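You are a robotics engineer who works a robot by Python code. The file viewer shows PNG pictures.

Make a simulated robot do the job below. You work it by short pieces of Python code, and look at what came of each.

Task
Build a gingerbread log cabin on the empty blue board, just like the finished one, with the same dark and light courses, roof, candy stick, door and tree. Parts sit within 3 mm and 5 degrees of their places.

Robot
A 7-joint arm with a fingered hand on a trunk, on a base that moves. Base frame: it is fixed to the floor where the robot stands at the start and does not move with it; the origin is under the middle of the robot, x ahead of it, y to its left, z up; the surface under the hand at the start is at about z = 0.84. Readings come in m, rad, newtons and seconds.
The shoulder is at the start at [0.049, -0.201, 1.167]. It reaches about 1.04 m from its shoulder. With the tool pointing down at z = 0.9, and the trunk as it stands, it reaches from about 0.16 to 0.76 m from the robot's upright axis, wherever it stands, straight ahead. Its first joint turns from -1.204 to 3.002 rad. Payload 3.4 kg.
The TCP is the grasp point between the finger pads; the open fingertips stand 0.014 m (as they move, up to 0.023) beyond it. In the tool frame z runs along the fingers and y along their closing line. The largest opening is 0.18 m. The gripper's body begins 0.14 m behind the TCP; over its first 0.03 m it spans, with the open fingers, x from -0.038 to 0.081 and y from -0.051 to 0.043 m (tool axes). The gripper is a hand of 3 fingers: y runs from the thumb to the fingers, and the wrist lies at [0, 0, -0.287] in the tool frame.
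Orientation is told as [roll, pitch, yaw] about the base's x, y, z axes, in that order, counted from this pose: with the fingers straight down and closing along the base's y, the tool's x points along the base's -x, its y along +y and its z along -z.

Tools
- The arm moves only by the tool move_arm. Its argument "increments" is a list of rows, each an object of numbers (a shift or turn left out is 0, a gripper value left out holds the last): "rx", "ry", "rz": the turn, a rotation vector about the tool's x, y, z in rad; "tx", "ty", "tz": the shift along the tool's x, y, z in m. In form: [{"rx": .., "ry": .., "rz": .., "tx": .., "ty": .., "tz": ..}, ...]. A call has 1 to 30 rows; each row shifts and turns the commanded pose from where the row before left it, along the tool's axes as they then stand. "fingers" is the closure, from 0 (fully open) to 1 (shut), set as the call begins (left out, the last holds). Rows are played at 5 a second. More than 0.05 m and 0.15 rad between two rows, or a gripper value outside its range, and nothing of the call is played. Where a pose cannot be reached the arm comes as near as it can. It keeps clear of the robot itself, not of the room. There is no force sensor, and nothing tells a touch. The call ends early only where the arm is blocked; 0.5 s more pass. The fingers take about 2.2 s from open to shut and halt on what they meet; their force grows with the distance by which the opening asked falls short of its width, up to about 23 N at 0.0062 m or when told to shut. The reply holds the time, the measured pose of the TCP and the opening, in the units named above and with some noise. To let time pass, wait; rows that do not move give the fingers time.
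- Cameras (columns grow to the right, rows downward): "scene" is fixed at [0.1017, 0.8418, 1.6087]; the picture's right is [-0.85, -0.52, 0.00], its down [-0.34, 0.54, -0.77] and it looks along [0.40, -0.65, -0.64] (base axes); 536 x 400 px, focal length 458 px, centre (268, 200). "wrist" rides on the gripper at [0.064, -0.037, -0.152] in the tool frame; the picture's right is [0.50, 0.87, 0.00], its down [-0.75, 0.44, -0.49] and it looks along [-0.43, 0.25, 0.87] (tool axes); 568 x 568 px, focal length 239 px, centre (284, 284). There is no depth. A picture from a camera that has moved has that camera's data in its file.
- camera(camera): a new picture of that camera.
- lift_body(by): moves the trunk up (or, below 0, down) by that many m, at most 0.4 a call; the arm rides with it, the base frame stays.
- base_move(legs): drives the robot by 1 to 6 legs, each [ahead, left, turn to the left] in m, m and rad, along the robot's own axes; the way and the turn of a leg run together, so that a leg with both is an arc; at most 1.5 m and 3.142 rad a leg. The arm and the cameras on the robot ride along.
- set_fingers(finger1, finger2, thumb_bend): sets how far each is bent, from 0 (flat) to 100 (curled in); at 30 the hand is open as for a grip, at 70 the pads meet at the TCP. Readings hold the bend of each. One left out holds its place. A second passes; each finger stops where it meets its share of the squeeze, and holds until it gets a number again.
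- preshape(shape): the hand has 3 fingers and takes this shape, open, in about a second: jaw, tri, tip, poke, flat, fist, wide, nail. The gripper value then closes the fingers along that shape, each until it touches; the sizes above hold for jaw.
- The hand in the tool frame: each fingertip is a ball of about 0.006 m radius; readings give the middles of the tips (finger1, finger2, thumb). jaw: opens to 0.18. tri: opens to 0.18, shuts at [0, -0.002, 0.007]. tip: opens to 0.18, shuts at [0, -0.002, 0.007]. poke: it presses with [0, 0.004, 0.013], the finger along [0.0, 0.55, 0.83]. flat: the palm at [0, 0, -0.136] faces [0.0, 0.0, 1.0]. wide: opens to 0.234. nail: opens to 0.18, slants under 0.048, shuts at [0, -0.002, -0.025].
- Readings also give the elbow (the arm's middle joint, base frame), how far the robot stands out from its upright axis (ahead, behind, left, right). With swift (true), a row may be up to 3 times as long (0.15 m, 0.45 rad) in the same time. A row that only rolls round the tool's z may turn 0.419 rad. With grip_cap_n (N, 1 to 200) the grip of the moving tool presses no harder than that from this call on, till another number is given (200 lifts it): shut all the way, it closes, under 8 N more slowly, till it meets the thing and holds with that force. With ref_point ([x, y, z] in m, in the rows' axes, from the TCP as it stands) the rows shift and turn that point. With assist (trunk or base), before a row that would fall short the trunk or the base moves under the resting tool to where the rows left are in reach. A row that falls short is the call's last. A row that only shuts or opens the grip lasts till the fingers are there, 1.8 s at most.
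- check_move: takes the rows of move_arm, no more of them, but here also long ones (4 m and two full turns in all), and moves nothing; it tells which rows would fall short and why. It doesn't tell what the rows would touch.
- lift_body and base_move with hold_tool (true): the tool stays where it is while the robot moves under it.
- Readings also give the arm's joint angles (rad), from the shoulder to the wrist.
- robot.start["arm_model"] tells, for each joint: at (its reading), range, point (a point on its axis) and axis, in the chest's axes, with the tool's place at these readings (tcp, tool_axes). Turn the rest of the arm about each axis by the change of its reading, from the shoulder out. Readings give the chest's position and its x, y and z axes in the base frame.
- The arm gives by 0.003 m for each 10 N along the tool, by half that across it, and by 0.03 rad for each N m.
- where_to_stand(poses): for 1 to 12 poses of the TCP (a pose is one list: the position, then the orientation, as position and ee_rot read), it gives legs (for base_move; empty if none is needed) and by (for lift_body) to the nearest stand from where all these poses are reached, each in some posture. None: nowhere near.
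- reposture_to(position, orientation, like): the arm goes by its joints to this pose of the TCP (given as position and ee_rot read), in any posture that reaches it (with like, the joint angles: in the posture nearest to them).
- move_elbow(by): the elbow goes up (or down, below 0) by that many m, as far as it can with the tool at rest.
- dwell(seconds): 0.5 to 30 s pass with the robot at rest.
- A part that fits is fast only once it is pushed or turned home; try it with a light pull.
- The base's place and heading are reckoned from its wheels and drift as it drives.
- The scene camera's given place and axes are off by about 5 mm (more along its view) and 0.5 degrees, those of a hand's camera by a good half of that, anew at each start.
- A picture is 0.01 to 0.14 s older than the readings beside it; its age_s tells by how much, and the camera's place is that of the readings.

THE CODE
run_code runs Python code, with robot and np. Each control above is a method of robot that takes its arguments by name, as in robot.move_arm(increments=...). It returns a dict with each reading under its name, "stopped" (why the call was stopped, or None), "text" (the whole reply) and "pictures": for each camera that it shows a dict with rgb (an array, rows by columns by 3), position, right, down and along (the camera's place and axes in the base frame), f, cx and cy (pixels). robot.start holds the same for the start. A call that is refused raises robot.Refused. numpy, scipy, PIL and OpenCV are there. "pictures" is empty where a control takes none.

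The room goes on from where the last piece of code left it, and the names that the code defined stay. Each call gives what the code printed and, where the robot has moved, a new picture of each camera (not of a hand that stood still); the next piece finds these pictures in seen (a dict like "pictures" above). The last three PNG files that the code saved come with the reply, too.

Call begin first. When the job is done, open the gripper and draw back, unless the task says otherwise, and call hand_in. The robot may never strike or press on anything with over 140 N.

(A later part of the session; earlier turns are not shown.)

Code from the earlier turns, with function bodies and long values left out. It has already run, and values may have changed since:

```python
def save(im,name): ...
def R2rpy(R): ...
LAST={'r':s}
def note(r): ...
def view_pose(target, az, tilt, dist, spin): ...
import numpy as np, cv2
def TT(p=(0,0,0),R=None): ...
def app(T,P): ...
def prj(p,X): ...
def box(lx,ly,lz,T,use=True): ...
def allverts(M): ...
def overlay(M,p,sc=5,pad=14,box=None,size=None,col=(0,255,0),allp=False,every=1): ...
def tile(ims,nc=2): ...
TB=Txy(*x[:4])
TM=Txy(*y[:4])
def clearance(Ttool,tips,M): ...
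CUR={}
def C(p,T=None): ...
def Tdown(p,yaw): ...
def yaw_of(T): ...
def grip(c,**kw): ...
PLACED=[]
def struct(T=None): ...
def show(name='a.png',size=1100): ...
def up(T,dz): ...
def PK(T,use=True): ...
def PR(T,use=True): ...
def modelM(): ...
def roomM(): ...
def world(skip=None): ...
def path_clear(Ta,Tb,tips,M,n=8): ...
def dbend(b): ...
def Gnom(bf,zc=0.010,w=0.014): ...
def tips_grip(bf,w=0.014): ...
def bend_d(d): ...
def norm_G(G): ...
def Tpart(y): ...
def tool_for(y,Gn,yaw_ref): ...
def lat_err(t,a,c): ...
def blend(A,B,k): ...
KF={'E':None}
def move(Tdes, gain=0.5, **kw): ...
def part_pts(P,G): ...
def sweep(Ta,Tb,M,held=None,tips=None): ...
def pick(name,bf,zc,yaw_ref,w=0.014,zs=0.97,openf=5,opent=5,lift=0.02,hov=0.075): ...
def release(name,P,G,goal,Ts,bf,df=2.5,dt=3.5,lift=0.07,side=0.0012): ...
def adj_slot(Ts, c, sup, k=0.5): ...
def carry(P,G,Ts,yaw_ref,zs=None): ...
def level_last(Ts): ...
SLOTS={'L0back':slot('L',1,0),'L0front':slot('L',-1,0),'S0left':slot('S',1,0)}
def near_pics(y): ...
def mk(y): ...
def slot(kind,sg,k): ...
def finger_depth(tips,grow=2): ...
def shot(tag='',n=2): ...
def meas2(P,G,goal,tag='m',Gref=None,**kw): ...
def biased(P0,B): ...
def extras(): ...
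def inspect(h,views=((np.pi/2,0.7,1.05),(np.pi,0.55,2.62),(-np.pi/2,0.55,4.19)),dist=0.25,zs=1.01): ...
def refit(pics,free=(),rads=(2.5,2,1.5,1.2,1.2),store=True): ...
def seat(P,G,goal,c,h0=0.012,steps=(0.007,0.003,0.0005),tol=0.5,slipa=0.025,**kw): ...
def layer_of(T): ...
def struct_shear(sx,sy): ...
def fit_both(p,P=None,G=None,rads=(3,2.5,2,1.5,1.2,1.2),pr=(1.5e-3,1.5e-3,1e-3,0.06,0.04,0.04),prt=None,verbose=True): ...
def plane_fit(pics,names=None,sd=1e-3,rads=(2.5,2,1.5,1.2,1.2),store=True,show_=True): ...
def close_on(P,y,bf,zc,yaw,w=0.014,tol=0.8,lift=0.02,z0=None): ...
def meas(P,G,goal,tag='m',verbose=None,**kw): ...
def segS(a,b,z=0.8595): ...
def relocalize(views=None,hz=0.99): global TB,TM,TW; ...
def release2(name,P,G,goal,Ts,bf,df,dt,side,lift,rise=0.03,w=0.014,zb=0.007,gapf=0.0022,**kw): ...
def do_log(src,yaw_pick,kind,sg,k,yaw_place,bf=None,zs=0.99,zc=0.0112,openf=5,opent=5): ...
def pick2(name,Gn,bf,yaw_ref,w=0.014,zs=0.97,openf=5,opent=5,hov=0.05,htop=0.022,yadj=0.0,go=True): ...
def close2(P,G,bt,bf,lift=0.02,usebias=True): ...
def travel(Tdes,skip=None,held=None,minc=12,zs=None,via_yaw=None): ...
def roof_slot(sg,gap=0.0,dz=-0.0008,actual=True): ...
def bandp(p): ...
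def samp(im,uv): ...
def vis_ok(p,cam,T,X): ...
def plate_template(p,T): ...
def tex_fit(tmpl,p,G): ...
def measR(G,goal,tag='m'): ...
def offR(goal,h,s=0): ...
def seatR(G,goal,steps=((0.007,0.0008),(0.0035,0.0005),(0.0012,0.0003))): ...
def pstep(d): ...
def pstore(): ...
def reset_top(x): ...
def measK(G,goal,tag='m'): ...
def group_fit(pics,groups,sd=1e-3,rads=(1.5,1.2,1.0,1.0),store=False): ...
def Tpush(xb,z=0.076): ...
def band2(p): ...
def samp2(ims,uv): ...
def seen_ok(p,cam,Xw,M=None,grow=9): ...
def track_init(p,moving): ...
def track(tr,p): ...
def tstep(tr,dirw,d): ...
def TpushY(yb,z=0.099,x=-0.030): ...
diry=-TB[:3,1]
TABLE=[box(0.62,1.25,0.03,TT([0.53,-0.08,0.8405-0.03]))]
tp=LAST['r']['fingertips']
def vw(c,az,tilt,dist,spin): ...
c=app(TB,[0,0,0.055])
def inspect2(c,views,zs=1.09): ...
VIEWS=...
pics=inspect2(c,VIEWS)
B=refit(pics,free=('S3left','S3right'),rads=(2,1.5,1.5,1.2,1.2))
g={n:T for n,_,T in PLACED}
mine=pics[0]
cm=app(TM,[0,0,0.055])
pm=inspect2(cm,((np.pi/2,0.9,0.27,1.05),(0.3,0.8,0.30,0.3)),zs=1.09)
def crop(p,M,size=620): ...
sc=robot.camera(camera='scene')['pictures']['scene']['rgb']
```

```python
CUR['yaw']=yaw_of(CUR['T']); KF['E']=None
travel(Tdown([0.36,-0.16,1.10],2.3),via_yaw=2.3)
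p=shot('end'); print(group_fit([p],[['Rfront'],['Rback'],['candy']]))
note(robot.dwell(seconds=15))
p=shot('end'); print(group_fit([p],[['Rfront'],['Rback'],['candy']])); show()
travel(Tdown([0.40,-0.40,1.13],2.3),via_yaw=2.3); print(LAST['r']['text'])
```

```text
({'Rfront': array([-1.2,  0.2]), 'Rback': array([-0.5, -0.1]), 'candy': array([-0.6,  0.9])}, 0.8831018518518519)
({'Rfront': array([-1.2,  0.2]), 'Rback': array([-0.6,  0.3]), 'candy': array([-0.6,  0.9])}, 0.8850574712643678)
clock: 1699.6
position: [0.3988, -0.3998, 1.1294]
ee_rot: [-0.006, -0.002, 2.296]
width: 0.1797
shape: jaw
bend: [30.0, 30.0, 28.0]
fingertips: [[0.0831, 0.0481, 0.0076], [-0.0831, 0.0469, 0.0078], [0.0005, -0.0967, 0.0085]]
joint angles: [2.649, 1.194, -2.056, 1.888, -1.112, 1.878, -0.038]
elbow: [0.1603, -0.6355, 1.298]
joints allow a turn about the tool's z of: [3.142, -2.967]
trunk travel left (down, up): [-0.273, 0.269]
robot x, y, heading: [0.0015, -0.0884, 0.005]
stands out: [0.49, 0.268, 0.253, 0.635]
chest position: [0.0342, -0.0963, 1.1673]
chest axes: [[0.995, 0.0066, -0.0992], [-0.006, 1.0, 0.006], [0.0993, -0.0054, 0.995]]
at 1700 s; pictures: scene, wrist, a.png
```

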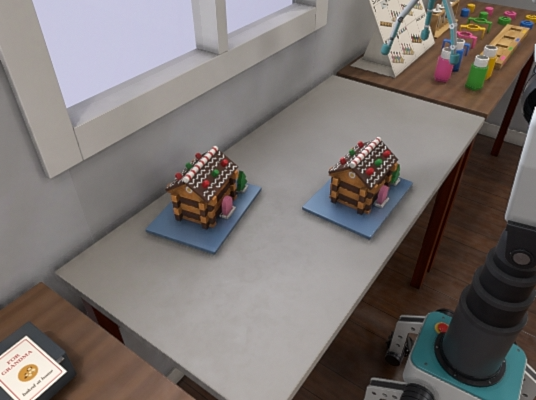

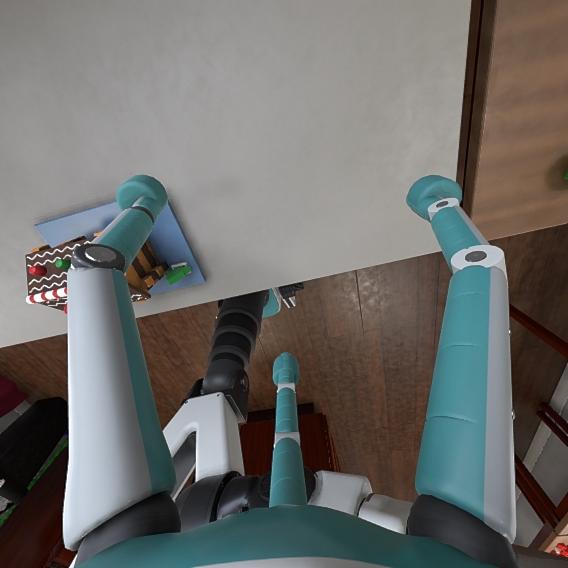

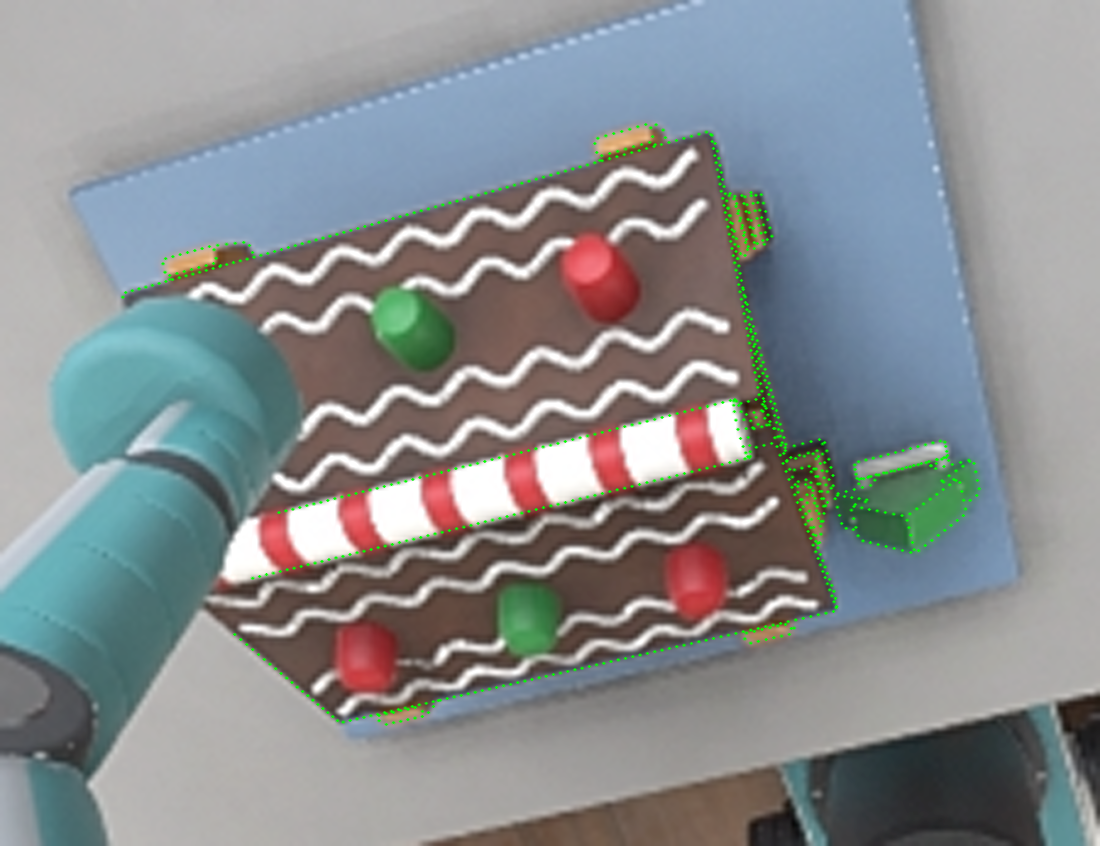

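Request:
hand_in()

```text
Handed in.
```

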